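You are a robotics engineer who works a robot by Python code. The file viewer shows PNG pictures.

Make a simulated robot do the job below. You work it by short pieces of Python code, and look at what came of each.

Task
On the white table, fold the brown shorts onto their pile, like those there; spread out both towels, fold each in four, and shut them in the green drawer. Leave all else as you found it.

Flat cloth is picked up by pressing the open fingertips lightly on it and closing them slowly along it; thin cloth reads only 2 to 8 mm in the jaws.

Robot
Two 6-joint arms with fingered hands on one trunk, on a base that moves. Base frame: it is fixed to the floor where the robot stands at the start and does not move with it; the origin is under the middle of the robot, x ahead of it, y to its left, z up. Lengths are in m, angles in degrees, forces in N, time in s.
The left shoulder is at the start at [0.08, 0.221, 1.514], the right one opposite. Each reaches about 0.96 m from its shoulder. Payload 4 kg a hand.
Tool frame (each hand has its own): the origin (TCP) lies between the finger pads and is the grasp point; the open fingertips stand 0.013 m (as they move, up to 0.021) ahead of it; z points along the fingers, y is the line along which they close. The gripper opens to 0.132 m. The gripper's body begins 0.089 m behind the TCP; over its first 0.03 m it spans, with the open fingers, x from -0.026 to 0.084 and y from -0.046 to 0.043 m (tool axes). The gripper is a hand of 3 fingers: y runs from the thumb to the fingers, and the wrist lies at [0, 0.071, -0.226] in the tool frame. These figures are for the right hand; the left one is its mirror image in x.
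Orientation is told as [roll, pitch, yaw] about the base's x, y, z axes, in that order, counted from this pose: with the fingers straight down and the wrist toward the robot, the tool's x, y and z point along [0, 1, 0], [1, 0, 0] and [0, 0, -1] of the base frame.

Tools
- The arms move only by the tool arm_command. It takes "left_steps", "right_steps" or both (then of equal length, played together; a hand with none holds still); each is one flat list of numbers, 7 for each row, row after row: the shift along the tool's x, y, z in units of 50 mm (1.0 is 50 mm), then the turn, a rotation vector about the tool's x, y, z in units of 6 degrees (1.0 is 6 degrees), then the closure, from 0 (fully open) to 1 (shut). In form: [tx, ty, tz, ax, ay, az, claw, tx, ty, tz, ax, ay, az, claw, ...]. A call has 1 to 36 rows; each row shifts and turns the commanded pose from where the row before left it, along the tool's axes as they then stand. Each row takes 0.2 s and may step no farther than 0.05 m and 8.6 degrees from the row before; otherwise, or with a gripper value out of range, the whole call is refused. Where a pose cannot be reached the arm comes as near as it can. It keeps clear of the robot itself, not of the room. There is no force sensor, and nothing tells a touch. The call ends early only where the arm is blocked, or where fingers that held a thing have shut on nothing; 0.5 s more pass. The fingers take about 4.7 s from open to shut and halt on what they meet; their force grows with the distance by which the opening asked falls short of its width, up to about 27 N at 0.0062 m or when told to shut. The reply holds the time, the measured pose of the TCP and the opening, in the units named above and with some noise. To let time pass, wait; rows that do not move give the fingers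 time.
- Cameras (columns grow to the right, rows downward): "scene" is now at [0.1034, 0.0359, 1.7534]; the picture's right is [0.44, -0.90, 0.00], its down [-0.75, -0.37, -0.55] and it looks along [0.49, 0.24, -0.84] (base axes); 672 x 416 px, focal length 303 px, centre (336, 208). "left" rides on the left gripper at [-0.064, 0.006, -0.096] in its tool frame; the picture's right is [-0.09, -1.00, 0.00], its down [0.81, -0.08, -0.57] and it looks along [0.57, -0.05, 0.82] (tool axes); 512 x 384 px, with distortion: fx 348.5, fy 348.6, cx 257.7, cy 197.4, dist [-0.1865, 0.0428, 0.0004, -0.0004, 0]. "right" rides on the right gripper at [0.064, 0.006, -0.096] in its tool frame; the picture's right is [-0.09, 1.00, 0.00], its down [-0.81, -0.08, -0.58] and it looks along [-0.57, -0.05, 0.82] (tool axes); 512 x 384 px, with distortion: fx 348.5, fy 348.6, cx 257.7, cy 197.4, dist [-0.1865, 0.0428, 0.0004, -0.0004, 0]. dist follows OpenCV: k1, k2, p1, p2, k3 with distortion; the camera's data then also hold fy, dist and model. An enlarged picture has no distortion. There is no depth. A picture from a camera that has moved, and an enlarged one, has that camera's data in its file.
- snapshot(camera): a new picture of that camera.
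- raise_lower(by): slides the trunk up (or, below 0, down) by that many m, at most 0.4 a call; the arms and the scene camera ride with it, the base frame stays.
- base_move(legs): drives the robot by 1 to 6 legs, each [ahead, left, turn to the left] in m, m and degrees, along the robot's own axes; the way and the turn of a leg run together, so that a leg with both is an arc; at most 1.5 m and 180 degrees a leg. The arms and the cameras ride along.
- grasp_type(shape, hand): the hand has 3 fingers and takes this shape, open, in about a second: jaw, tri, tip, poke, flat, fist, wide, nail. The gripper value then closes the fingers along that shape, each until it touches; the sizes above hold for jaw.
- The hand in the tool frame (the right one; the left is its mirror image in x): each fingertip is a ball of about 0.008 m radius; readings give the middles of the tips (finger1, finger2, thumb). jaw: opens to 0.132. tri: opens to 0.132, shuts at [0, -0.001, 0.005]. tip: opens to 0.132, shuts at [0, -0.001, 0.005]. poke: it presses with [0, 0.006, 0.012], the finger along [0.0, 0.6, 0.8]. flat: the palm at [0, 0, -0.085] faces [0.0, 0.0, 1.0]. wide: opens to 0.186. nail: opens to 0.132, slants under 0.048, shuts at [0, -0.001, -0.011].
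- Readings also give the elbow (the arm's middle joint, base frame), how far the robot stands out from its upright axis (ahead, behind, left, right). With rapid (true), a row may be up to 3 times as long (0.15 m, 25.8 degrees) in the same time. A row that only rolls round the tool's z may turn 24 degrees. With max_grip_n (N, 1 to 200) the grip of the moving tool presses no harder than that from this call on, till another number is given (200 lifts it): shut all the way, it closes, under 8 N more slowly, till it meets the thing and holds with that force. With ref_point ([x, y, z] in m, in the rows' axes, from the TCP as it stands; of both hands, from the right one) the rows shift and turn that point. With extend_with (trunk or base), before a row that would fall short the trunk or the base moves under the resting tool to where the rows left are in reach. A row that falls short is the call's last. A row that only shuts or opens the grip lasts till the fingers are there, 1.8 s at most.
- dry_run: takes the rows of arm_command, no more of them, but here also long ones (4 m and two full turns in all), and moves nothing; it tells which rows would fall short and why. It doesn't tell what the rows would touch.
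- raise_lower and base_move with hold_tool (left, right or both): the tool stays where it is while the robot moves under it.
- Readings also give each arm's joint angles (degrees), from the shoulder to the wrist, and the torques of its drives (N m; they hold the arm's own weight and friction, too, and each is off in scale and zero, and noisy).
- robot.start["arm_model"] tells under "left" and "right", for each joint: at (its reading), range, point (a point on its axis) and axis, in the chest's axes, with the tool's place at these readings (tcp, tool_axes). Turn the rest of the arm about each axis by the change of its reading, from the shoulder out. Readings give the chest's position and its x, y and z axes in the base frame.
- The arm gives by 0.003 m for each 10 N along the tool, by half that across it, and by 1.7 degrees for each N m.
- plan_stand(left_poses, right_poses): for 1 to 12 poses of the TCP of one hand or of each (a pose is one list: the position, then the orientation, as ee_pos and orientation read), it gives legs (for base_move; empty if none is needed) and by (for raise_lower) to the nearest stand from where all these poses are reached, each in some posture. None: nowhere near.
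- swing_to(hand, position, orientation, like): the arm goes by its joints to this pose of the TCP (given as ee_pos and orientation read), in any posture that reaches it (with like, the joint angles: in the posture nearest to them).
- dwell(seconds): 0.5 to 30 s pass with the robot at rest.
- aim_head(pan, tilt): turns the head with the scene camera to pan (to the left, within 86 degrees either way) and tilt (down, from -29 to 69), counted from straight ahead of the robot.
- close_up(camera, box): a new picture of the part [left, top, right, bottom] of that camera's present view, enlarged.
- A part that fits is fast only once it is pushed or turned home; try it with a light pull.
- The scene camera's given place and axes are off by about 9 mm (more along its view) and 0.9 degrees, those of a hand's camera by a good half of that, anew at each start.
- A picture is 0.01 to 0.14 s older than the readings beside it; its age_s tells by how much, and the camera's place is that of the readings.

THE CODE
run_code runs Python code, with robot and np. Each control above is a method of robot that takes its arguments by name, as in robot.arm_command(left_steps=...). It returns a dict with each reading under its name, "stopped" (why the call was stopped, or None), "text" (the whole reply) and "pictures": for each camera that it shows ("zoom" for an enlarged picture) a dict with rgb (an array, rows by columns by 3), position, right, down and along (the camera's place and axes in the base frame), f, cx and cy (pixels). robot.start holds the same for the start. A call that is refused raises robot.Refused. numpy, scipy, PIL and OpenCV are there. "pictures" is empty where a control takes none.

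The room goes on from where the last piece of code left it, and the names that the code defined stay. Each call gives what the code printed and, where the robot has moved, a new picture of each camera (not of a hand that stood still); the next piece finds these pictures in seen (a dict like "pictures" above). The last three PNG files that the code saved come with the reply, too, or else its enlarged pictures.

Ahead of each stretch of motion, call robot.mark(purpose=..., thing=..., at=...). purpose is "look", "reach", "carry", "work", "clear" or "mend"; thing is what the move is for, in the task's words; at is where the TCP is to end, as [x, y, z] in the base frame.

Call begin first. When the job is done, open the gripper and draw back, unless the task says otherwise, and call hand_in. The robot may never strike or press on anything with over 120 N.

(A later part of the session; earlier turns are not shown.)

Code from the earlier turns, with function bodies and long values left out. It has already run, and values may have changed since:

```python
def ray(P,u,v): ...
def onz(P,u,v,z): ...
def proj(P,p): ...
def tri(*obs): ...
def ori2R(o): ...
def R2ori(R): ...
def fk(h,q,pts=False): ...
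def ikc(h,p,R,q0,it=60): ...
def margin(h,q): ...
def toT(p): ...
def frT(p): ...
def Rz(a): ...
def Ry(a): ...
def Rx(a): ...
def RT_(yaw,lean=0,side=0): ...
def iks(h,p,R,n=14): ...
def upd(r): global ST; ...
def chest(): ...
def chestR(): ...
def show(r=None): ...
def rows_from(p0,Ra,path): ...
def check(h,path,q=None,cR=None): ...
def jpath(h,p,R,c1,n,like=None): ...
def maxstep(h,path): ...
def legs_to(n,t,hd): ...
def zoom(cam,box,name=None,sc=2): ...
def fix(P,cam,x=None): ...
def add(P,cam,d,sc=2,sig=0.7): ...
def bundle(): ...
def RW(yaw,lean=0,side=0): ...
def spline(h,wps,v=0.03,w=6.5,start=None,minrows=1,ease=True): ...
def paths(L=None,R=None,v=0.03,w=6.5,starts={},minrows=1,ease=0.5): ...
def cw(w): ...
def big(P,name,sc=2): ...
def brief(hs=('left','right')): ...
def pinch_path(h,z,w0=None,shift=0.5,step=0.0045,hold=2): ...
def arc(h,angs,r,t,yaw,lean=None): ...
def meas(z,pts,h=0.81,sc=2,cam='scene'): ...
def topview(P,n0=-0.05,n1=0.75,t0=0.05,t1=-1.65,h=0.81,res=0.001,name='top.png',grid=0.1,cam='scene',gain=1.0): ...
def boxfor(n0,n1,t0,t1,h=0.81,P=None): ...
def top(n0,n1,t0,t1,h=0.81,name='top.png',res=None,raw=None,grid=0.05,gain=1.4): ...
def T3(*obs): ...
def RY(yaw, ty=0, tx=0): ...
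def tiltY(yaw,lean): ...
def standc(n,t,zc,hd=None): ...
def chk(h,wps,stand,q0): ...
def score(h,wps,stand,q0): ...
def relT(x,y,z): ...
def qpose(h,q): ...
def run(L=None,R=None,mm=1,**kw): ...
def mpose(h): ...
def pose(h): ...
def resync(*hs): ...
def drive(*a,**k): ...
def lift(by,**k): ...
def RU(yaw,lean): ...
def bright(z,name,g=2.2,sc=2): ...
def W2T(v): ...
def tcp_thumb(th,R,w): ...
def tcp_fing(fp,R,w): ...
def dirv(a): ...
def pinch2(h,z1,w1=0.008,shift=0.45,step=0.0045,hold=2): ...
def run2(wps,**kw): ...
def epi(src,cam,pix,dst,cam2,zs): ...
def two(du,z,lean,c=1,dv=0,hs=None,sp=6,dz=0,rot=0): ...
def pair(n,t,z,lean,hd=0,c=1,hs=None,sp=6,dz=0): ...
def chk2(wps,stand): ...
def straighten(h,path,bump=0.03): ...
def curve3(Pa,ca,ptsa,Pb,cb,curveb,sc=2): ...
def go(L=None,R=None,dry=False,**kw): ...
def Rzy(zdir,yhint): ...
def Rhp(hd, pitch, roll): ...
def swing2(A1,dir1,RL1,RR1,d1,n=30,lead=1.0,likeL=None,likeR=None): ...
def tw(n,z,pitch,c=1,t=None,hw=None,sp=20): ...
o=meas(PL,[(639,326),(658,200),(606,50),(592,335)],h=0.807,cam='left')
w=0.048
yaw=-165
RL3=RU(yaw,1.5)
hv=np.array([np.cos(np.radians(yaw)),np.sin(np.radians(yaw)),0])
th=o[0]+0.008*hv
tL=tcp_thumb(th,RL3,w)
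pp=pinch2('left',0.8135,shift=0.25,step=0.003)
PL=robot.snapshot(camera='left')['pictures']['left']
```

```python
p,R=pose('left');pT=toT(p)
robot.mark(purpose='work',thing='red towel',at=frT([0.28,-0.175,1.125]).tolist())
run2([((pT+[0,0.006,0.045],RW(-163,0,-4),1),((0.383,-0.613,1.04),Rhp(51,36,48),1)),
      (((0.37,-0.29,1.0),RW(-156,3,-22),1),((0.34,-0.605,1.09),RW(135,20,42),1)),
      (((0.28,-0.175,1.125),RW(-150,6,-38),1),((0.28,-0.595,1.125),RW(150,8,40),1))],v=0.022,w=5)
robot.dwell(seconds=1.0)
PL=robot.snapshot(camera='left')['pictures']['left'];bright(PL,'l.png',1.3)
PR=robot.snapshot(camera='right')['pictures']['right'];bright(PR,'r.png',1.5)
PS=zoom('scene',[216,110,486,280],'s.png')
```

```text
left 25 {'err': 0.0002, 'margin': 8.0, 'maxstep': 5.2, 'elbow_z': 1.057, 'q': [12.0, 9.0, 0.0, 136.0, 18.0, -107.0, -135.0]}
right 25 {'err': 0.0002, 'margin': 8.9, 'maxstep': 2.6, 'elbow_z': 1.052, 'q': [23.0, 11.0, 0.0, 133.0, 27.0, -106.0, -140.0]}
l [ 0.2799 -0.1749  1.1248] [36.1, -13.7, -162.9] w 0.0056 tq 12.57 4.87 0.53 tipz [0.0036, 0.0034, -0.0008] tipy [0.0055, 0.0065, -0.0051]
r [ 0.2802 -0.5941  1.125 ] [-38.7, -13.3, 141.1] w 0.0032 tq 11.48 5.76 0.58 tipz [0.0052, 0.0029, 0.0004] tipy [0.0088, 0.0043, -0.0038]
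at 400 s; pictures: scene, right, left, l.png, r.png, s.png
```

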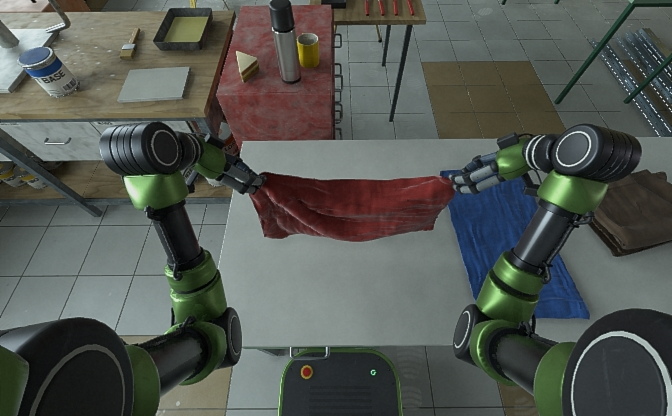

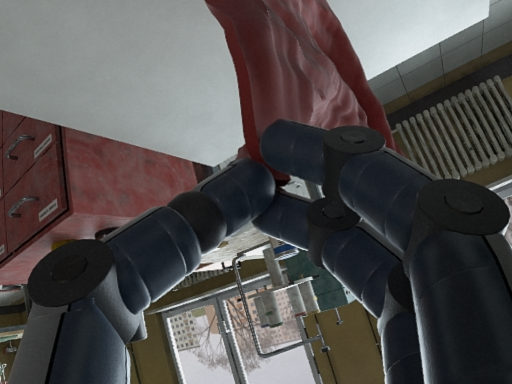

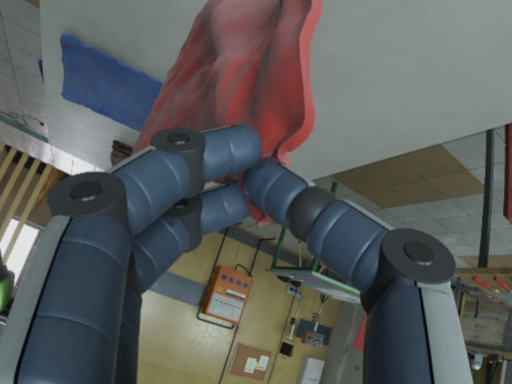

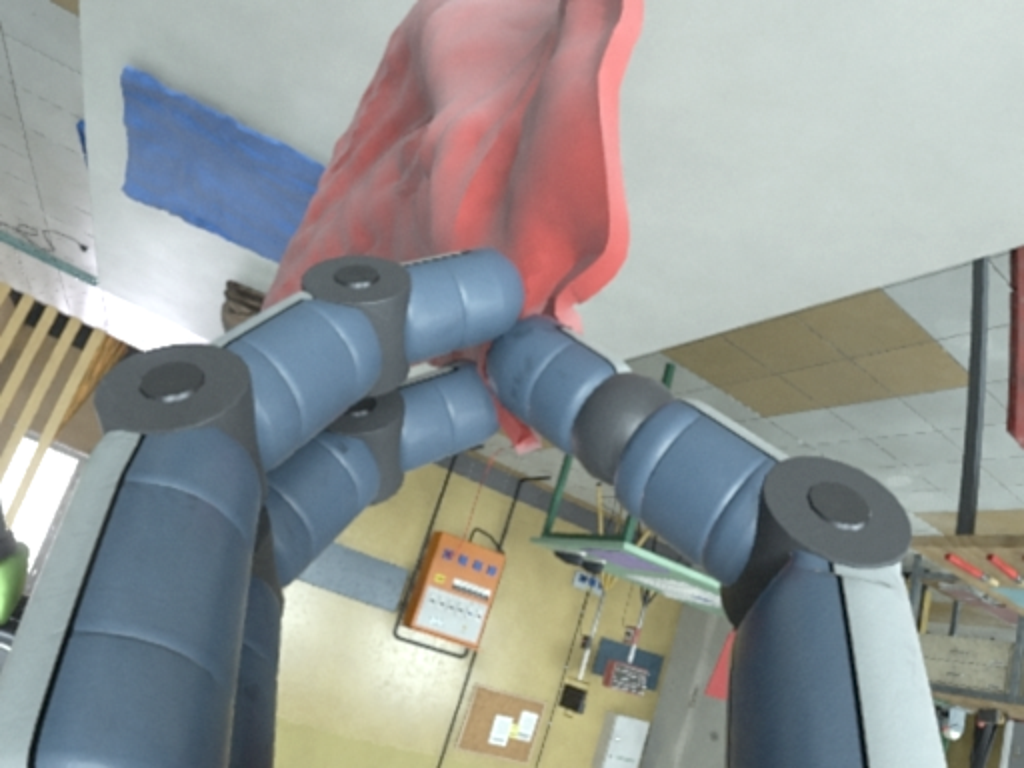

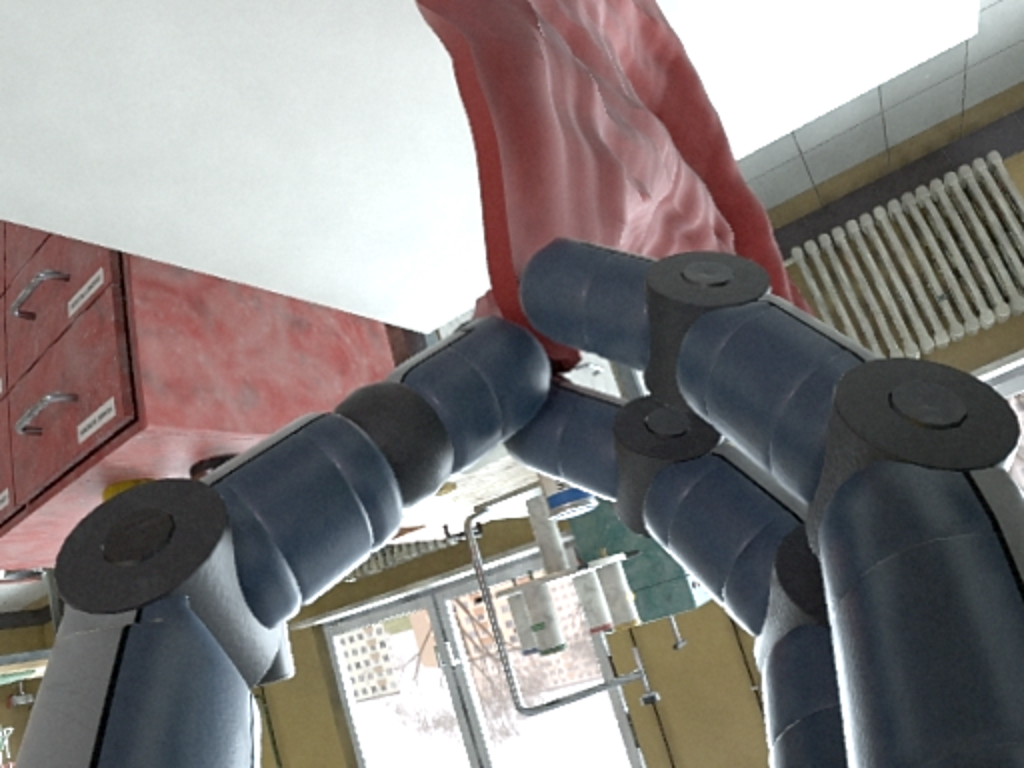

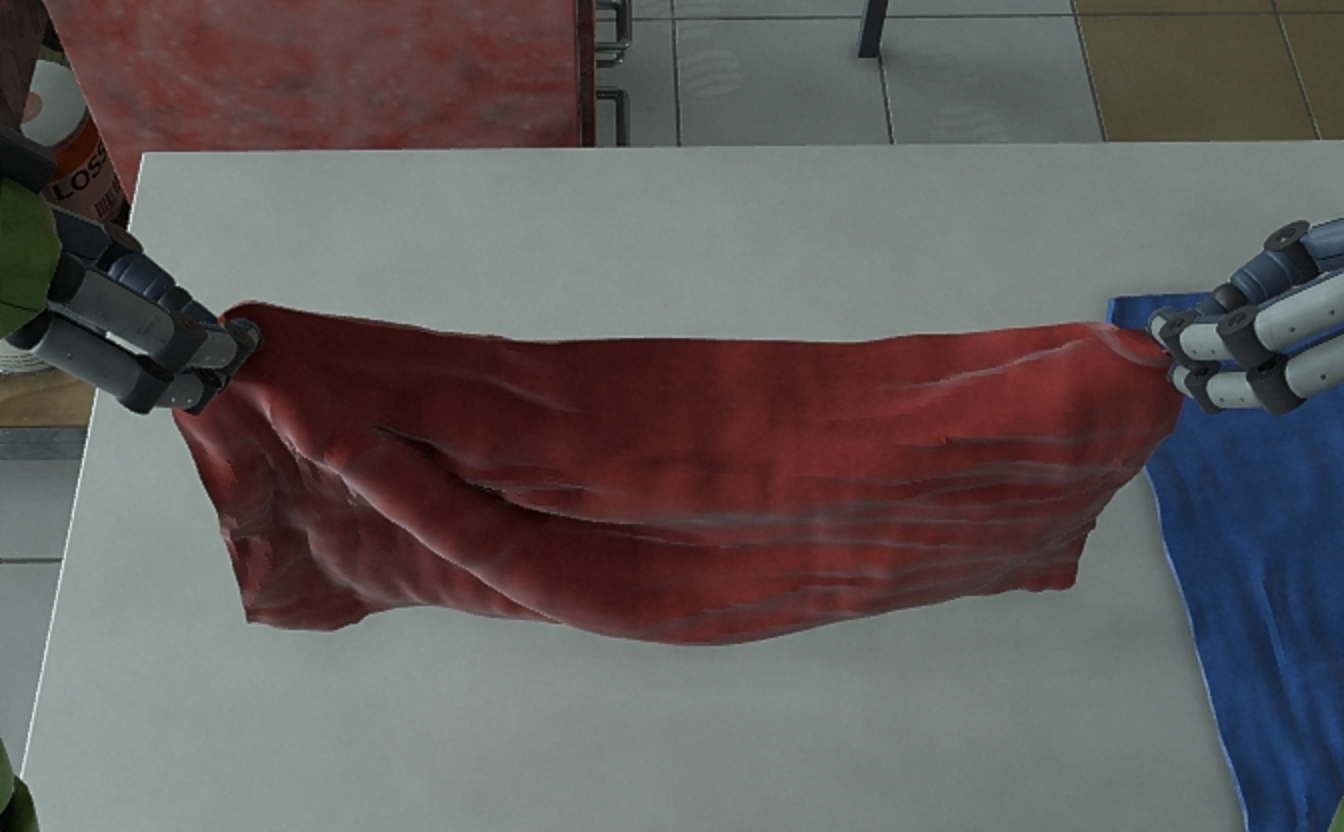

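```python
def rt(n,z,yaw,lean,side,hw=0.22,c=1,tc=-0.385):
    return (np.array([n,tc+hw,z]),RW(-yaw,lean,-side),c),(np.array([n,tc-hw,z]),RW(yaw,lean,side),c)
st=standc(-0.204,-0.3475,1.34)
chk2([rt(0.47,0.90,150,0,22),rt(0.575,0.83,150,-5,8),rt(0.57,0.816,155,-2,2)],st)
robot.mark(purpose='work',thing='red towel',at=frT([0.575,-0.385,0.832]).tolist())
run2([rt(0.295,1.105,150,7,38,hw=0.219),rt(0.38,1.035,150,4,31,hw=0.22),rt(0.475,0.98,150,0,23,hw=0.22)],v=0.022)
r=lift(1.34-chestR()[0][2])
run2([rt(0.535,0.862,150,-3,14),rt(0.575,0.834,150,-5,8)],v=0.018)
PL=robot.snapshot(camera='left')['pictures']['left'];bright(PL,'l.png',1.3)
PR=robot.snapshot(camera='right')['pictures']['right'];bright(PR,'r.png',1.5)
PT=top(0.2,0.65,-0.08,-0.70,h=0.808)
```

```text
L ok27 ok27 ok31 [  -5.   47.   37.  -22.  -53. -141.] | R ok20 ok26 ok23 [   1.   46.   39.  -17.  -52. -149.]
left 15 {'err': 0.0, 'margin': 10.0, 'maxstep': 4.4, 'elbow_z': 1.055, 'q': [3.0, 27.0, 0.0, 86.0, 2.0, -79.0, -145.0]}
right 15 {'err': 0.0, 'margin': 9.9, 'maxstep': 4.3, 'elbow_z': 1.059, 'q': [9.0, 29.0, 0.0, 83.0, 5.0, -79.0, -152.0]}
l [ 0.475  -0.1649  0.9803] [20.3, -11.4, -162.4] w 0.0056 tq 20.98 6.47 0.5 tipz [0.0036, 0.0034, -0.0008] tipy [0.0055, 0.0065, -0.0051]
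r [ 0.4755 -0.6044  0.9806] [-20.2, -11.2, 141.4] w 0.0032 tq 19.13 7.85 0.57 tipz [0.0052, 0.0029, 0.0004] tipy [0.0088, 0.0043, -0.0038]
left 9 {'err': 0.0001, 'margin': 26.9, 'maxstep': 7.9, 'elbow_z': 1.027, 'q': [-3.0, 52.0, 0.0, 33.0, -16.0, -56.0, -140.0]}
right 9 {'err': 0.0001, 'margin': 20.3, 'maxstep': 7.9, 'elbow_z': 1.032, 'q': [2.0, 52.0, 0.0, 32.0, -13.0, -54.0, -147.0]}
l [ 0.5753 -0.1652  0.8335] [4.5, -8.5, -161.4] w 0.0052 tq 27.58 6.35 0.24 tipz [0.0036, 0.0034, -0.0008] tipy [0.0055, 0.0065, -0.0051]
r [ 0.5754 -0.6044  0.8332] [-4.5, -8.3, 140.3] w 0.0032 tq 24.35 7.88 0.31 tipz [0.0052, 0.0029, 0.0004] tipy [0.0088, 0.0043, -0.0038]
at 408 s; pictures: scene, right, left, l.png, r.png, top.png
```

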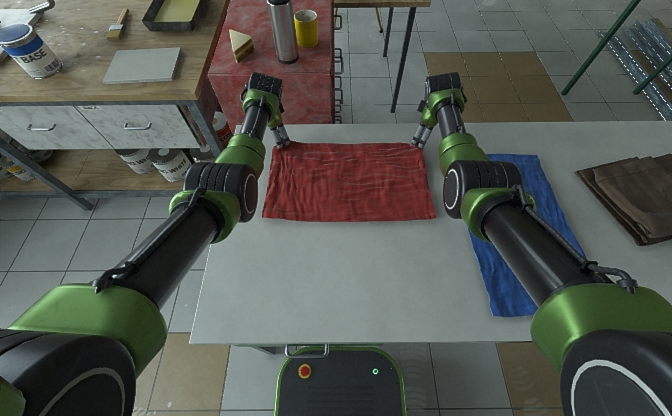

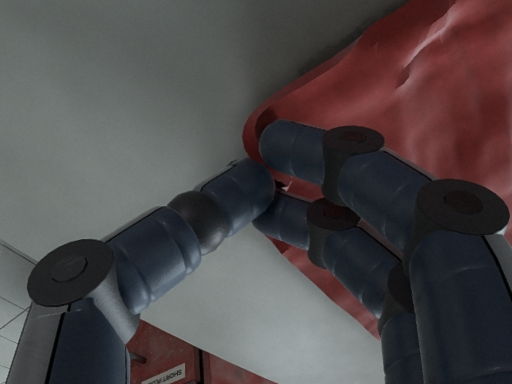

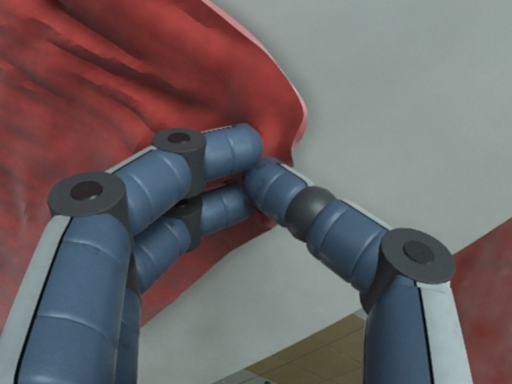

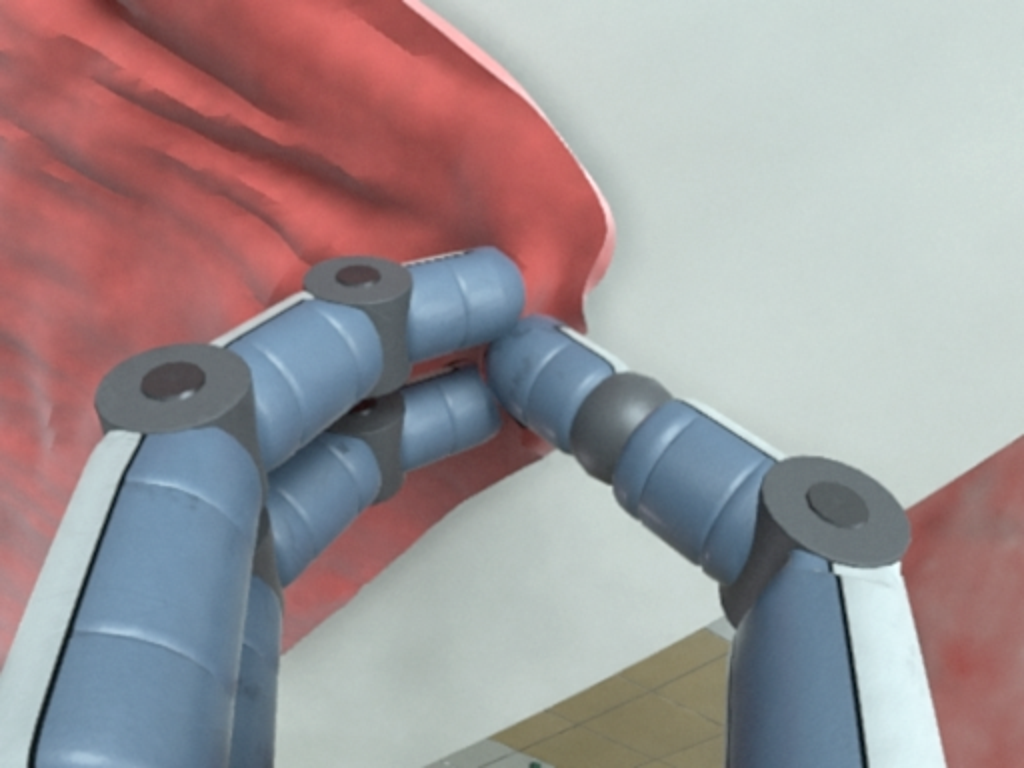

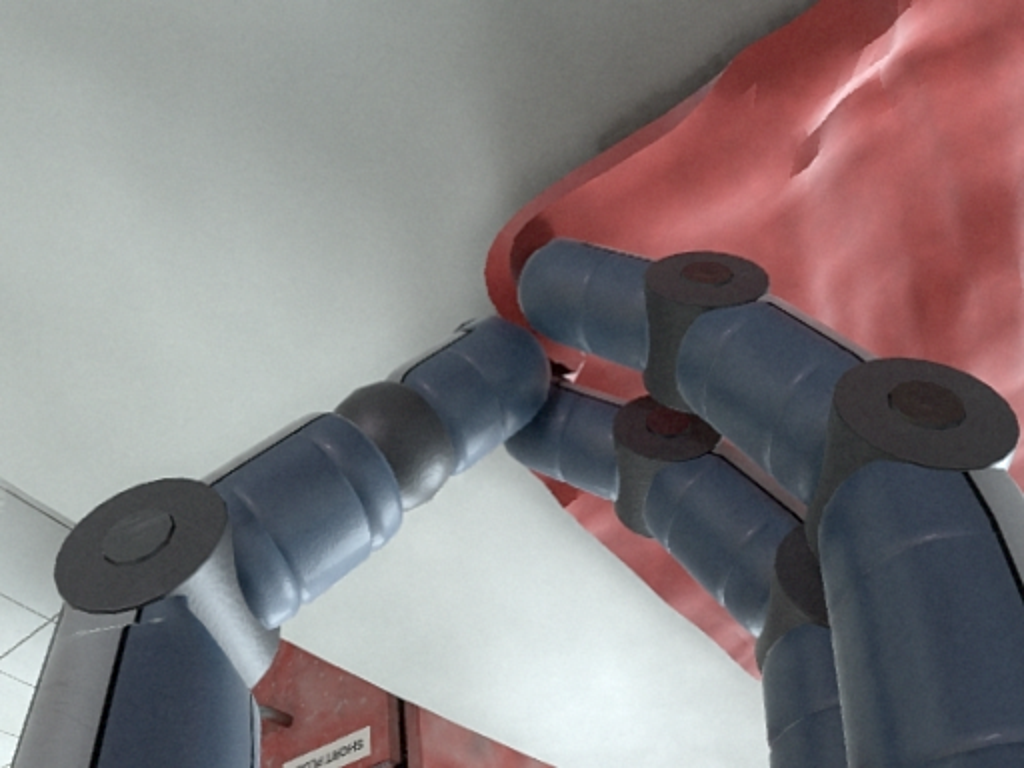

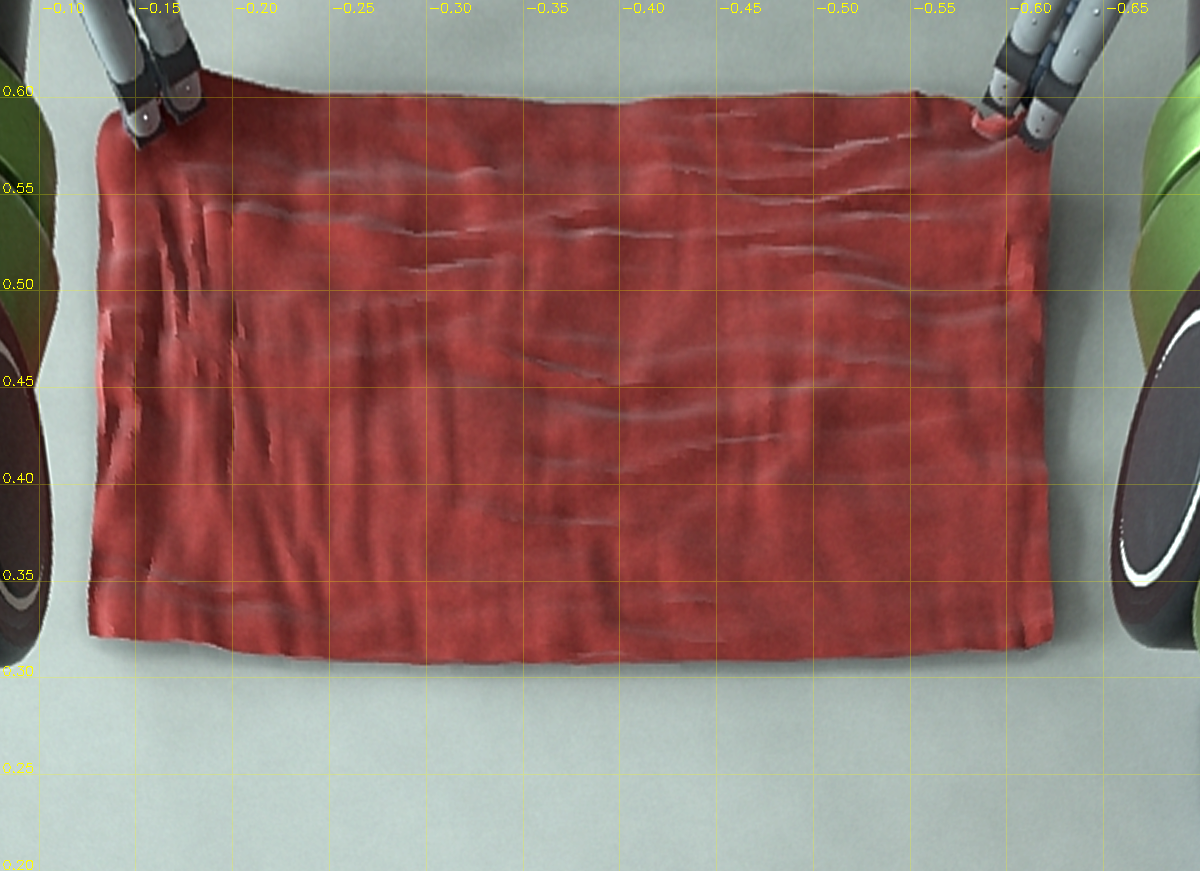

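```python
RLa=RU(-148,3);RRa=RU(148,5)
def hvec(a): return np.array([np.cos(np.radians(a)),np.sin(np.radians(a)),0])
pl=np.array([0.579,-0.162,0.818]);pr=np.array([0.584,-0.608,0.821])
oL=-hvec(-148);oR=-hvec(148)
robot.mark(purpose='clear',thing='red towel',at=frT([0.59,-0.385,0.845]).tolist())
run2([((pl,RLa,1),(pr,RRa,1))],v=0.008)
L=[];R_=[]
for k,w in enumerate([0.012,0.018,0.024,0.03,0.036,0.042,0.046,0.048,0.048,0.048]):
    s=(w-0.006)/2*0.75; up=[0,0,0,0,0.001,0.003,0.008,0.015,0.022,0.027][k]
    L.append((frT(pl+oL*s+[0,0,up]),RLa,cw(w)));R_.append((frT(pr+oR*s*0.7+[0,0,up*0.9]),RRa,cw(w)))
print(check('left',L),check('right',R_))
go(L,R_);robot.dwell(seconds=1.5);brief()
PL=robot.snapshot(camera='left')['pictures']['left'];bright(PL,'l.png',1.3)
PR=robot.snapshot(camera='right')['pictures']['right'];bright(PR,'r.png',1.5)
PT=top(0.2,0.65,-0.08,-0.70,h=0.808)
```

```text
left 3 {'err': 0.0, 'margin': 27.0, 'maxstep': 4.5, 'elbow_z': 1.134, 'q': [-5.0, 52.0, 0.0, 29.0, -27.0, -53.0, -131.0]}
right 3 {'err': 0.0002, 'margin': 10.5, 'maxstep': 11.3, 'elbow_z': 1.144, 'q': [1.0, 61.0, 0.0, 13.0, -25.0, -45.0, -135.0]}
l [ 0.5797 -0.1626  0.8177] [0.2, -3.0, -158.9] w 0.0042 tq 27.18 6.27 0.22 tipz [0.0027, 0.0034, 0.0] tipy [0.0033, 0.0065, -0.0038]
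r [ 0.5854 -0.6077  0.8205] [-0.1, -5.1, 137.8] w 0.0032 tq 25.42 6.34 0.42 tipz [0.0052, 0.0029, 0.0004] tipy [0.0088, 0.0043, -0.0038]
{'err': np.float64(0.9023), 'margin': np.float64(0.0), 'maxstep': np.float64(252.1), 'elbow_z': np.float64(1.145), 'q': [-12.0, 81.0, 0.0, 2.0, -107.0, -115.0, 130.0]} {'err': np.float64(0.0076), 'margin': np.float64(0.4), 'maxstep': np.float64(6.1), 'elbow_z': np.float64(1.19), 'q': [1.0, 63.0, 0.0, 12.0, -24.0, -46.0, -137.0]}
Traceback (most recent call last):
  File "code152", line 12, in <module>
    go(L,R_);robot.dwell(seconds=1.5);brief()
    ~~^^^^^^
  File "code84", line 18, in go
    if 'every row is in reach' not in t: raise RuntimeError('dry run: '+t[:400])
                                         ^^^^^^^^^^^^^^^^^^^^^^^^^^^^^^^^^^^^^^^
RuntimeError: dry run: right hand would fall short: row 2, 4 (row 2: the arm is stretched; short by 0.003 m and 0.0 degrees; another posture of the arm reaches the last pose; with extend_with the robot looks for a place from which the rows are in reach)
left fingertips at the last pose, as now bent (base frame): [[1.323, 0.447, 0.843], [1.328, 0.423, 0.841], [1.334, 0.438, 0.844]]
right fingertips at the last pose, as n
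at 410 s; pictures: scene, right, left
```

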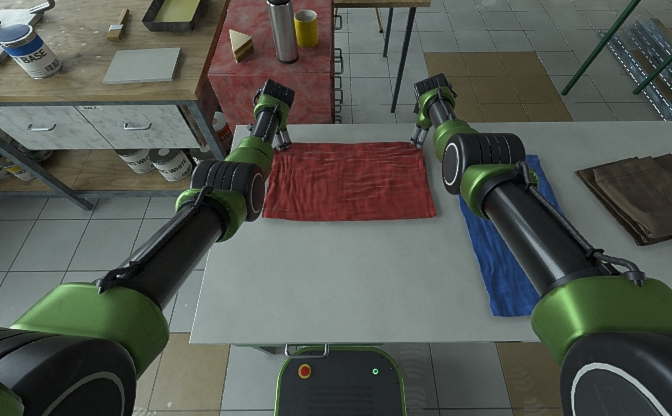

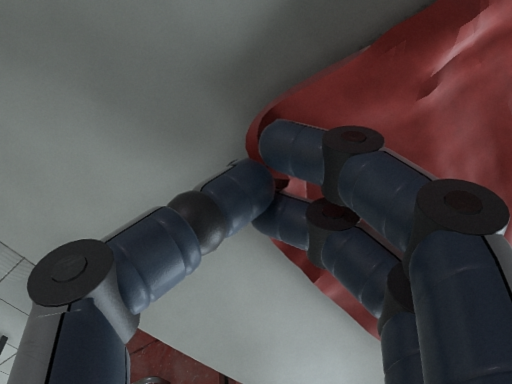

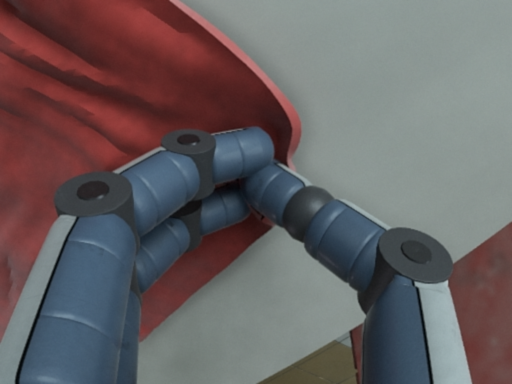

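```python
r=lift(-0.04,hold_tool='both');print(r['stopped'])
print(check('left',L),check('right',R_))
go(L,R_);robot.dwell(seconds=1.5);brief()
PL=robot.snapshot(camera='left')['pictures']['left'];bright(PL,'l.png',1.3)
PR=robot.snapshot(camera='right')['pictures']['right'];bright(PR,'r.png',1.5)
PT=top(0.2,0.65,-0.08,-0.70,h=0.808)
```

```text
None
{'err': np.float64(0.0001), 'margin': np.float64(32.7), 'maxstep': np.float64(3.1), 'elbow_z': np.float64(1.087), 'q': [-4.0, 52.0, 0.0, 39.0, -24.0, -63.0, -138.0]} {'err': np.float64(0.0001), 'margin': np.float64(26.9), 'maxstep': np.float64(3.5), 'elbow_z': np.float64(1.106), 'q': [1.0, 55.0, 0.0, 34.0, -20.0, -60.0, -144.0]}
l [ 0.5916 -0.154   0.8439] [0.1, -3.1, -158.3] w 0.0488 tq 28.13 6.79 0.18 tipz [0.0052, 0.0048, 0.0045] tipy [0.0306, 0.0324, -0.0343]
r [ 0.5939 -0.614   0.8443] [0.2, -5.0, 137.5] w 0.0474 tq 25.34 7.97 0.28 tipz [0.006, 0.0051, 0.003] tipy [0.0328, 0.0329, -0.0337]
at 416 s; pictures: scene, right, left, l.png, r.png, top.png
```

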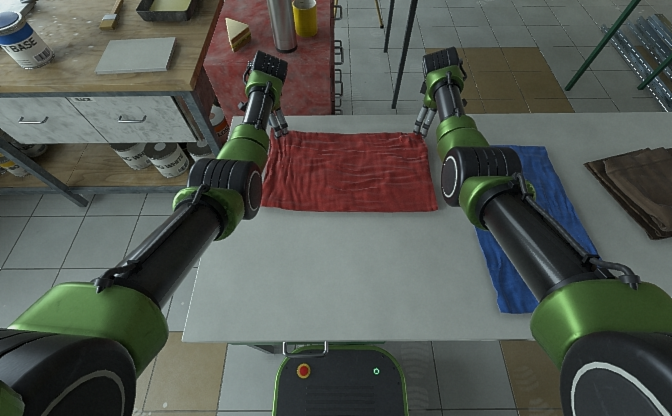

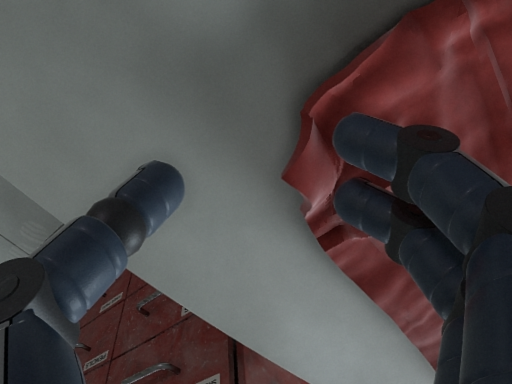

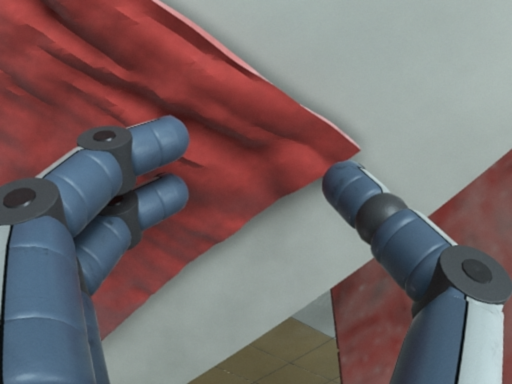

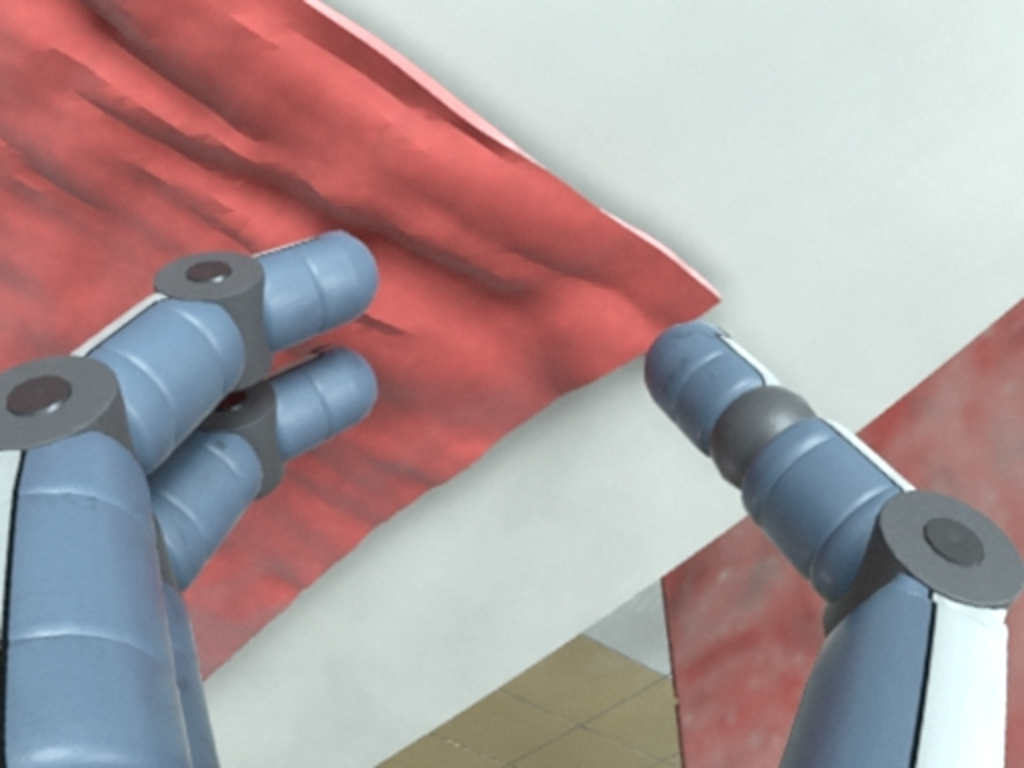

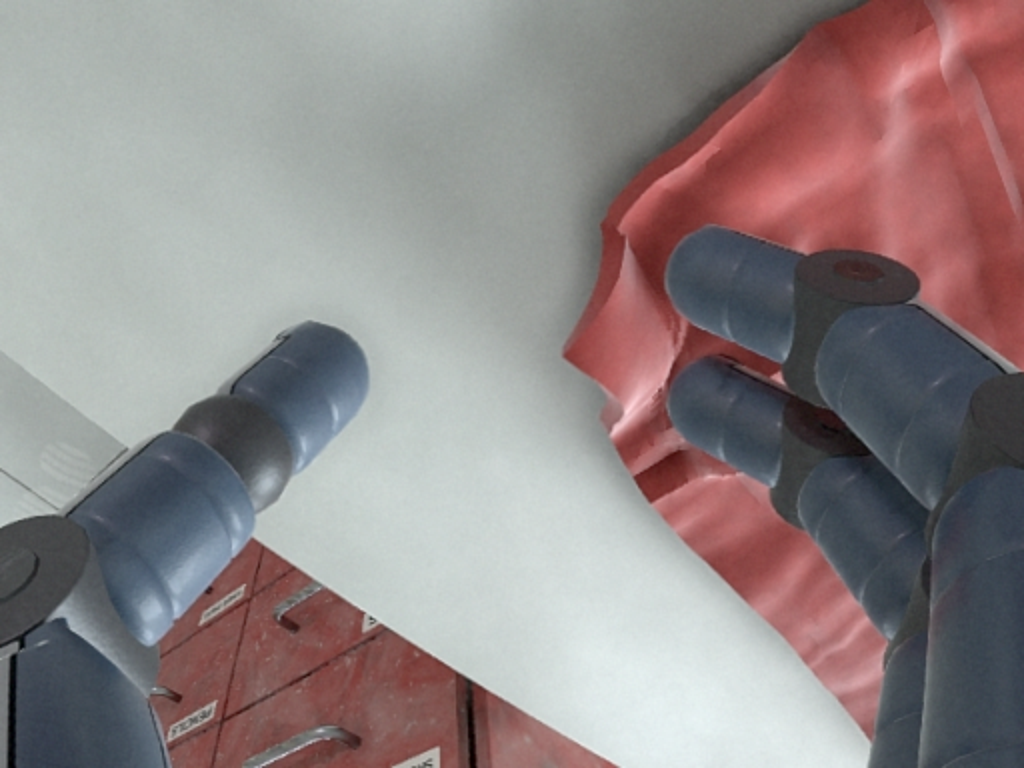

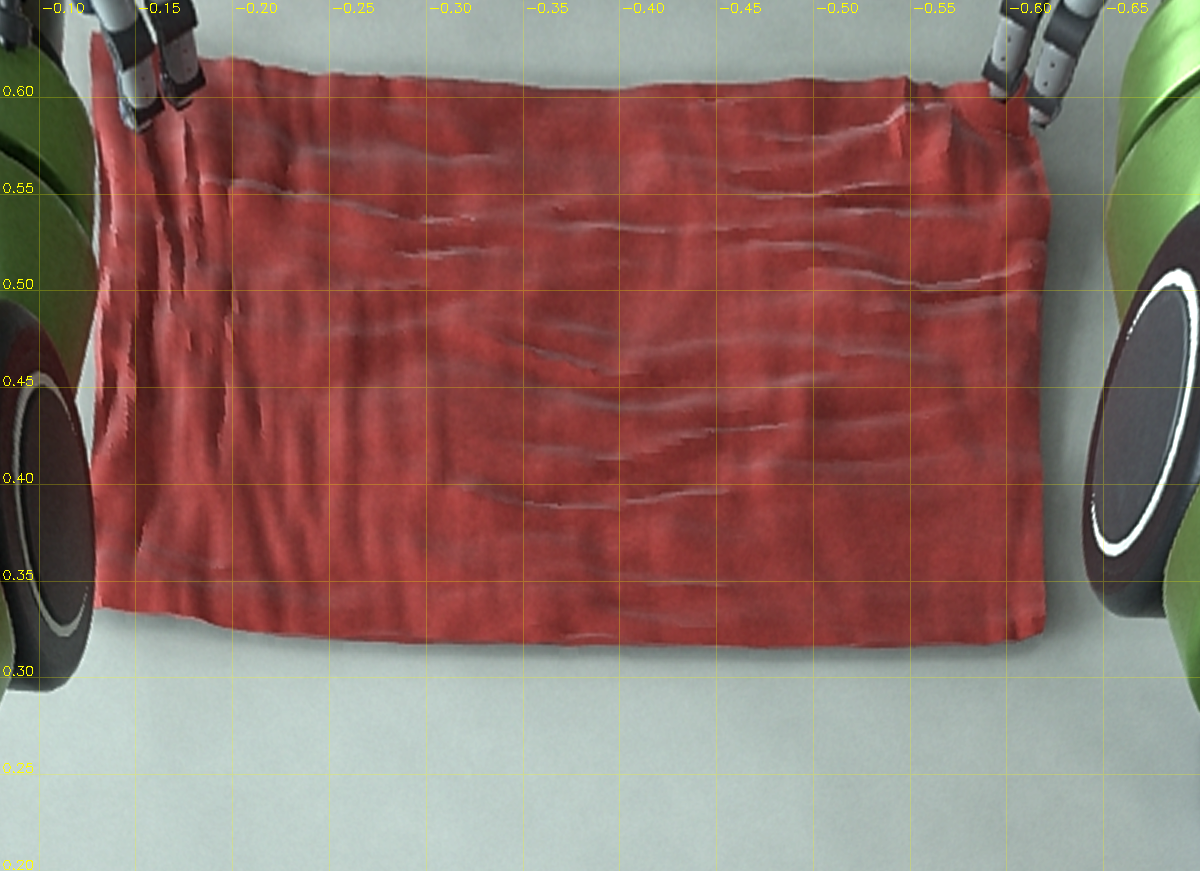

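```python
a=meas(PL,[(720,299),(560,395),(380,525),(540,168)],h=0.807,cam='left')
b=meas(PR,[(564,352),(604,222),(650,500),(770,625),(790,50)],h=0.812,cam='right')
PT2=top(0.28,0.66,-0.5,-0.68,h=0.808,name='t2.png')
st=standc(-0.204,-0.3475,1.30)
def fp(nl,nr,z,lean,tl=-0.152,tr=-0.592,yaw=163,c=1):
    return (np.array([nl,tl,z]),RW(-yaw,lean,0),c),(np.array([nr,tr,z]),RW(yaw,lean,0),c)
chk2([fp(0.59,0.57,0.815,-1),fp(0.56,0.54,0.875,8),fp(0.48,0.465,0.895,25),fp(0.40,0.385,0.835,46),fp(0.30,0.29,0.84,46)],st)
```

```text
(720, 299) [ 0.6301 -0.1304  0.807 ]
(560, 395) [ 0.6195 -0.1736  0.807 ]
(380, 525) [ 0.6092 -0.2426  0.807 ]
(540, 168) [ 0.5806 -0.133   0.807 ]
(564, 352) [ 0.594  -0.5932  0.812 ]
(604, 222) [ 0.5712 -0.612   0.812 ]
(650, 500) [ 0.6022 -0.5432  0.812 ]
(770, 625) [ 0.6008 -0.4674  0.812 ]
(790, 50) [ 0.5254 -0.6185  0.812 ]
L ok18 ok16 ok19 ok38 ok25 [ -12.  -26.  122.  -63.  -26. -105.] | R ok12 ok10 ok12 ok35 ok23 [   1.  -28.  124.  -43.  -15. -125.]
at 416 s; pictures: t2.png
```

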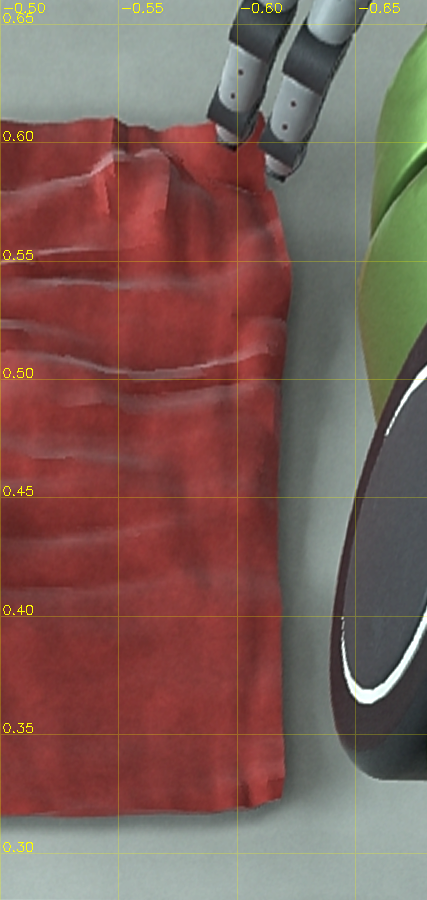

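```python
wl,wr=0.044,0.046
RLa=RU(-162,1.5);RRa=RU(153,2.5)
tL=tcp_thumb([0.620,-0.146,0.811],RLa,wl);tL[2]=0.8145
tR=tcp_thumb([0.611,-0.614,0.809],RRa,wr);tR[2]=0.8138
print(tL,tR)
robot.mark(purpose='reach',thing='red towel',at=frT(tR).tolist())
run2([((tL+[0,0,0.012],RLa,cw(wl)),(tR+[0.002,-0.001,0.014],RRa,cw(wr))),((tL,RLa,cw(wl)),(tR,RRa,cw(wr)))],v=0.008)
PL=robot.snapshot(camera='left')['pictures']['left'];bright(PL,'l.png',1.3)
PR=robot.snapshot(camera='right')['pictures']['right'];bright(PR,'r.png',1.6)
```

```text
[ 0.5911 -0.1554  0.8145] [ 0.5831 -0.5998  0.8138]
left 6 {'err': 0.0001, 'margin': 18.8, 'maxstep': 5.2, 'elbow_z': 1.081, 'q': [-4.0, 49.0, 0.0, 41.0, -17.0, -54.0, -153.0]}
right 6 {'err': 0.0002, 'margin': 24.1, 'maxstep': 2.8, 'elbow_z': 1.082, 'q': [-0.0, 49.0, 0.0, 41.0, -19.0, -57.0, -147.0]}
l [ 0.5905 -0.155   0.817 ] [-0.4, -1.4, -172.0] w 0.044 tq 23.59 4.78 0.23 tipz [0.005, 0.0045, 0.0042] tipy [0.0303, 0.0299, -0.0298]
r [ 0.5831 -0.5996  0.8161] [0.1, -2.2, 142.6] w 0.0464 tq 21.69 5.68 0.31 tipz [0.0049, 0.0054, 0.0046] tipy [0.0314, 0.031, -0.0321]
at 418 s; pictures: scene, right, left, l.png, r.png
```

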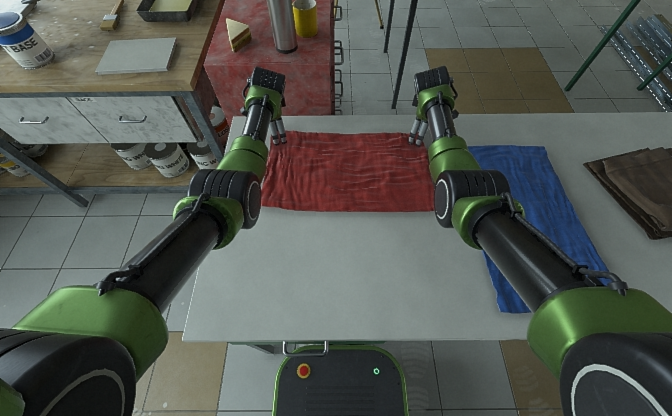

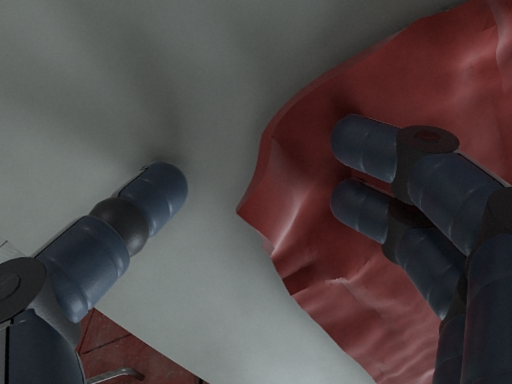

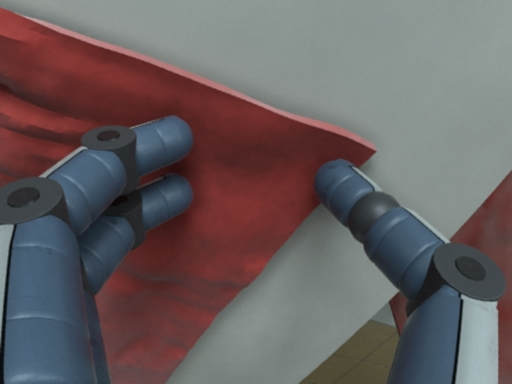

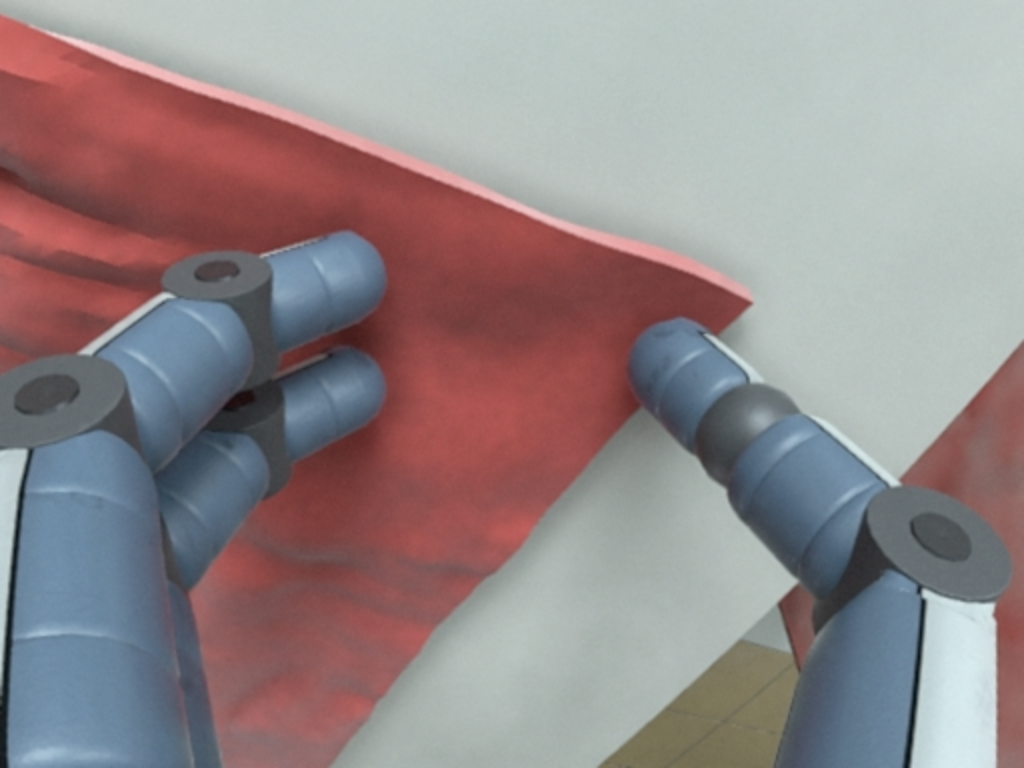

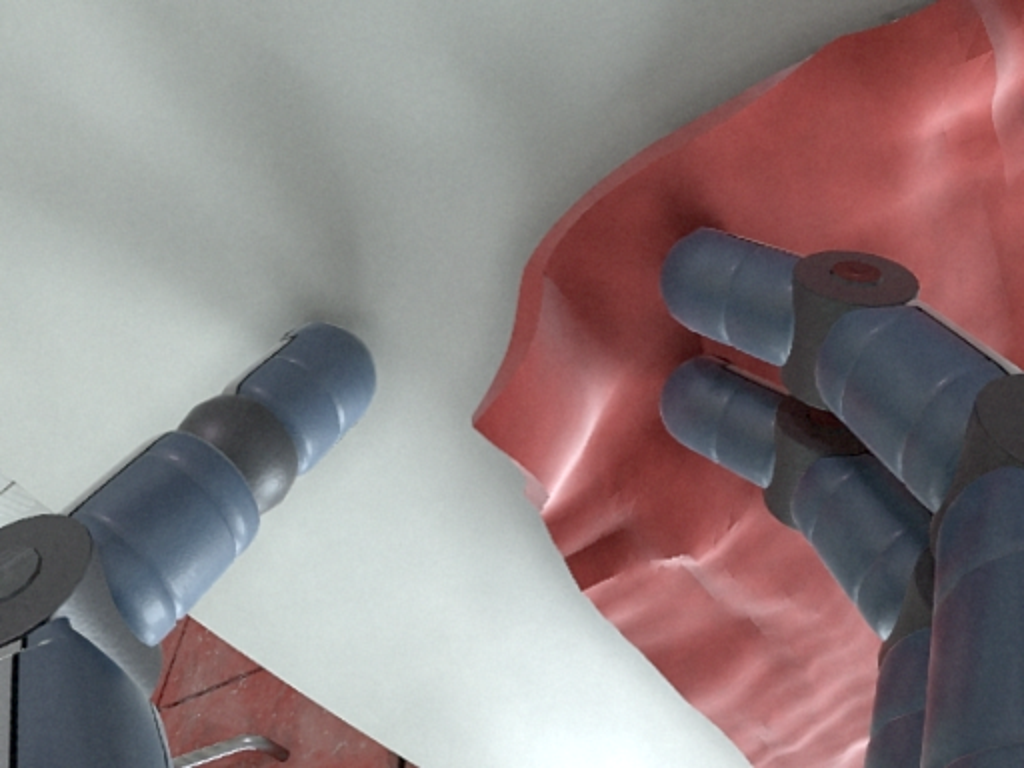

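```python
pl_=pinch2('left',0.8135,shift=0.4,step=0.003);pr_=pinch2('right',0.8132,shift=0.45,step=0.003)
n=max(len(pl_),len(pr_));pl_+= [pl_[-1]]*(n-len(pl_));pr_+=[pr_[-1]]*(n-len(pr_))
robot.mark(purpose='reach',thing='red towel',at=pr_[-1][0].tolist())
go(pl_,pr_);brief()
PL=robot.snapshot(camera='left')['pictures']['left'];bright(PL,'l.png',1.3)
PR=robot.snapshot(camera='right')['pictures']['right'];bright(PR,'r.png',1.6)
PT=top(0.2,0.65,-0.08,-0.70,h=0.808)
```

```text
l [ 0.5766 -0.1596  0.8145] [-0.4, -1.6, -172.0] w 0.0136 tq 23.38 5.2 -0.05 tipz [0.003, 0.002, -0.0014] tipy [0.008, 0.0078, -0.0061]
r [ 0.5671 -0.5922  0.8148] [0.1, -2.4, 142.7] w 0.0076 tq 21.19 6.09 0.35 tipz [0.0026, 0.0031, -0.0005] tipy [0.0085, 0.0067, -0.0048]
at 422 s; pictures: scene, right, left, l.png, r.png, top.png
```

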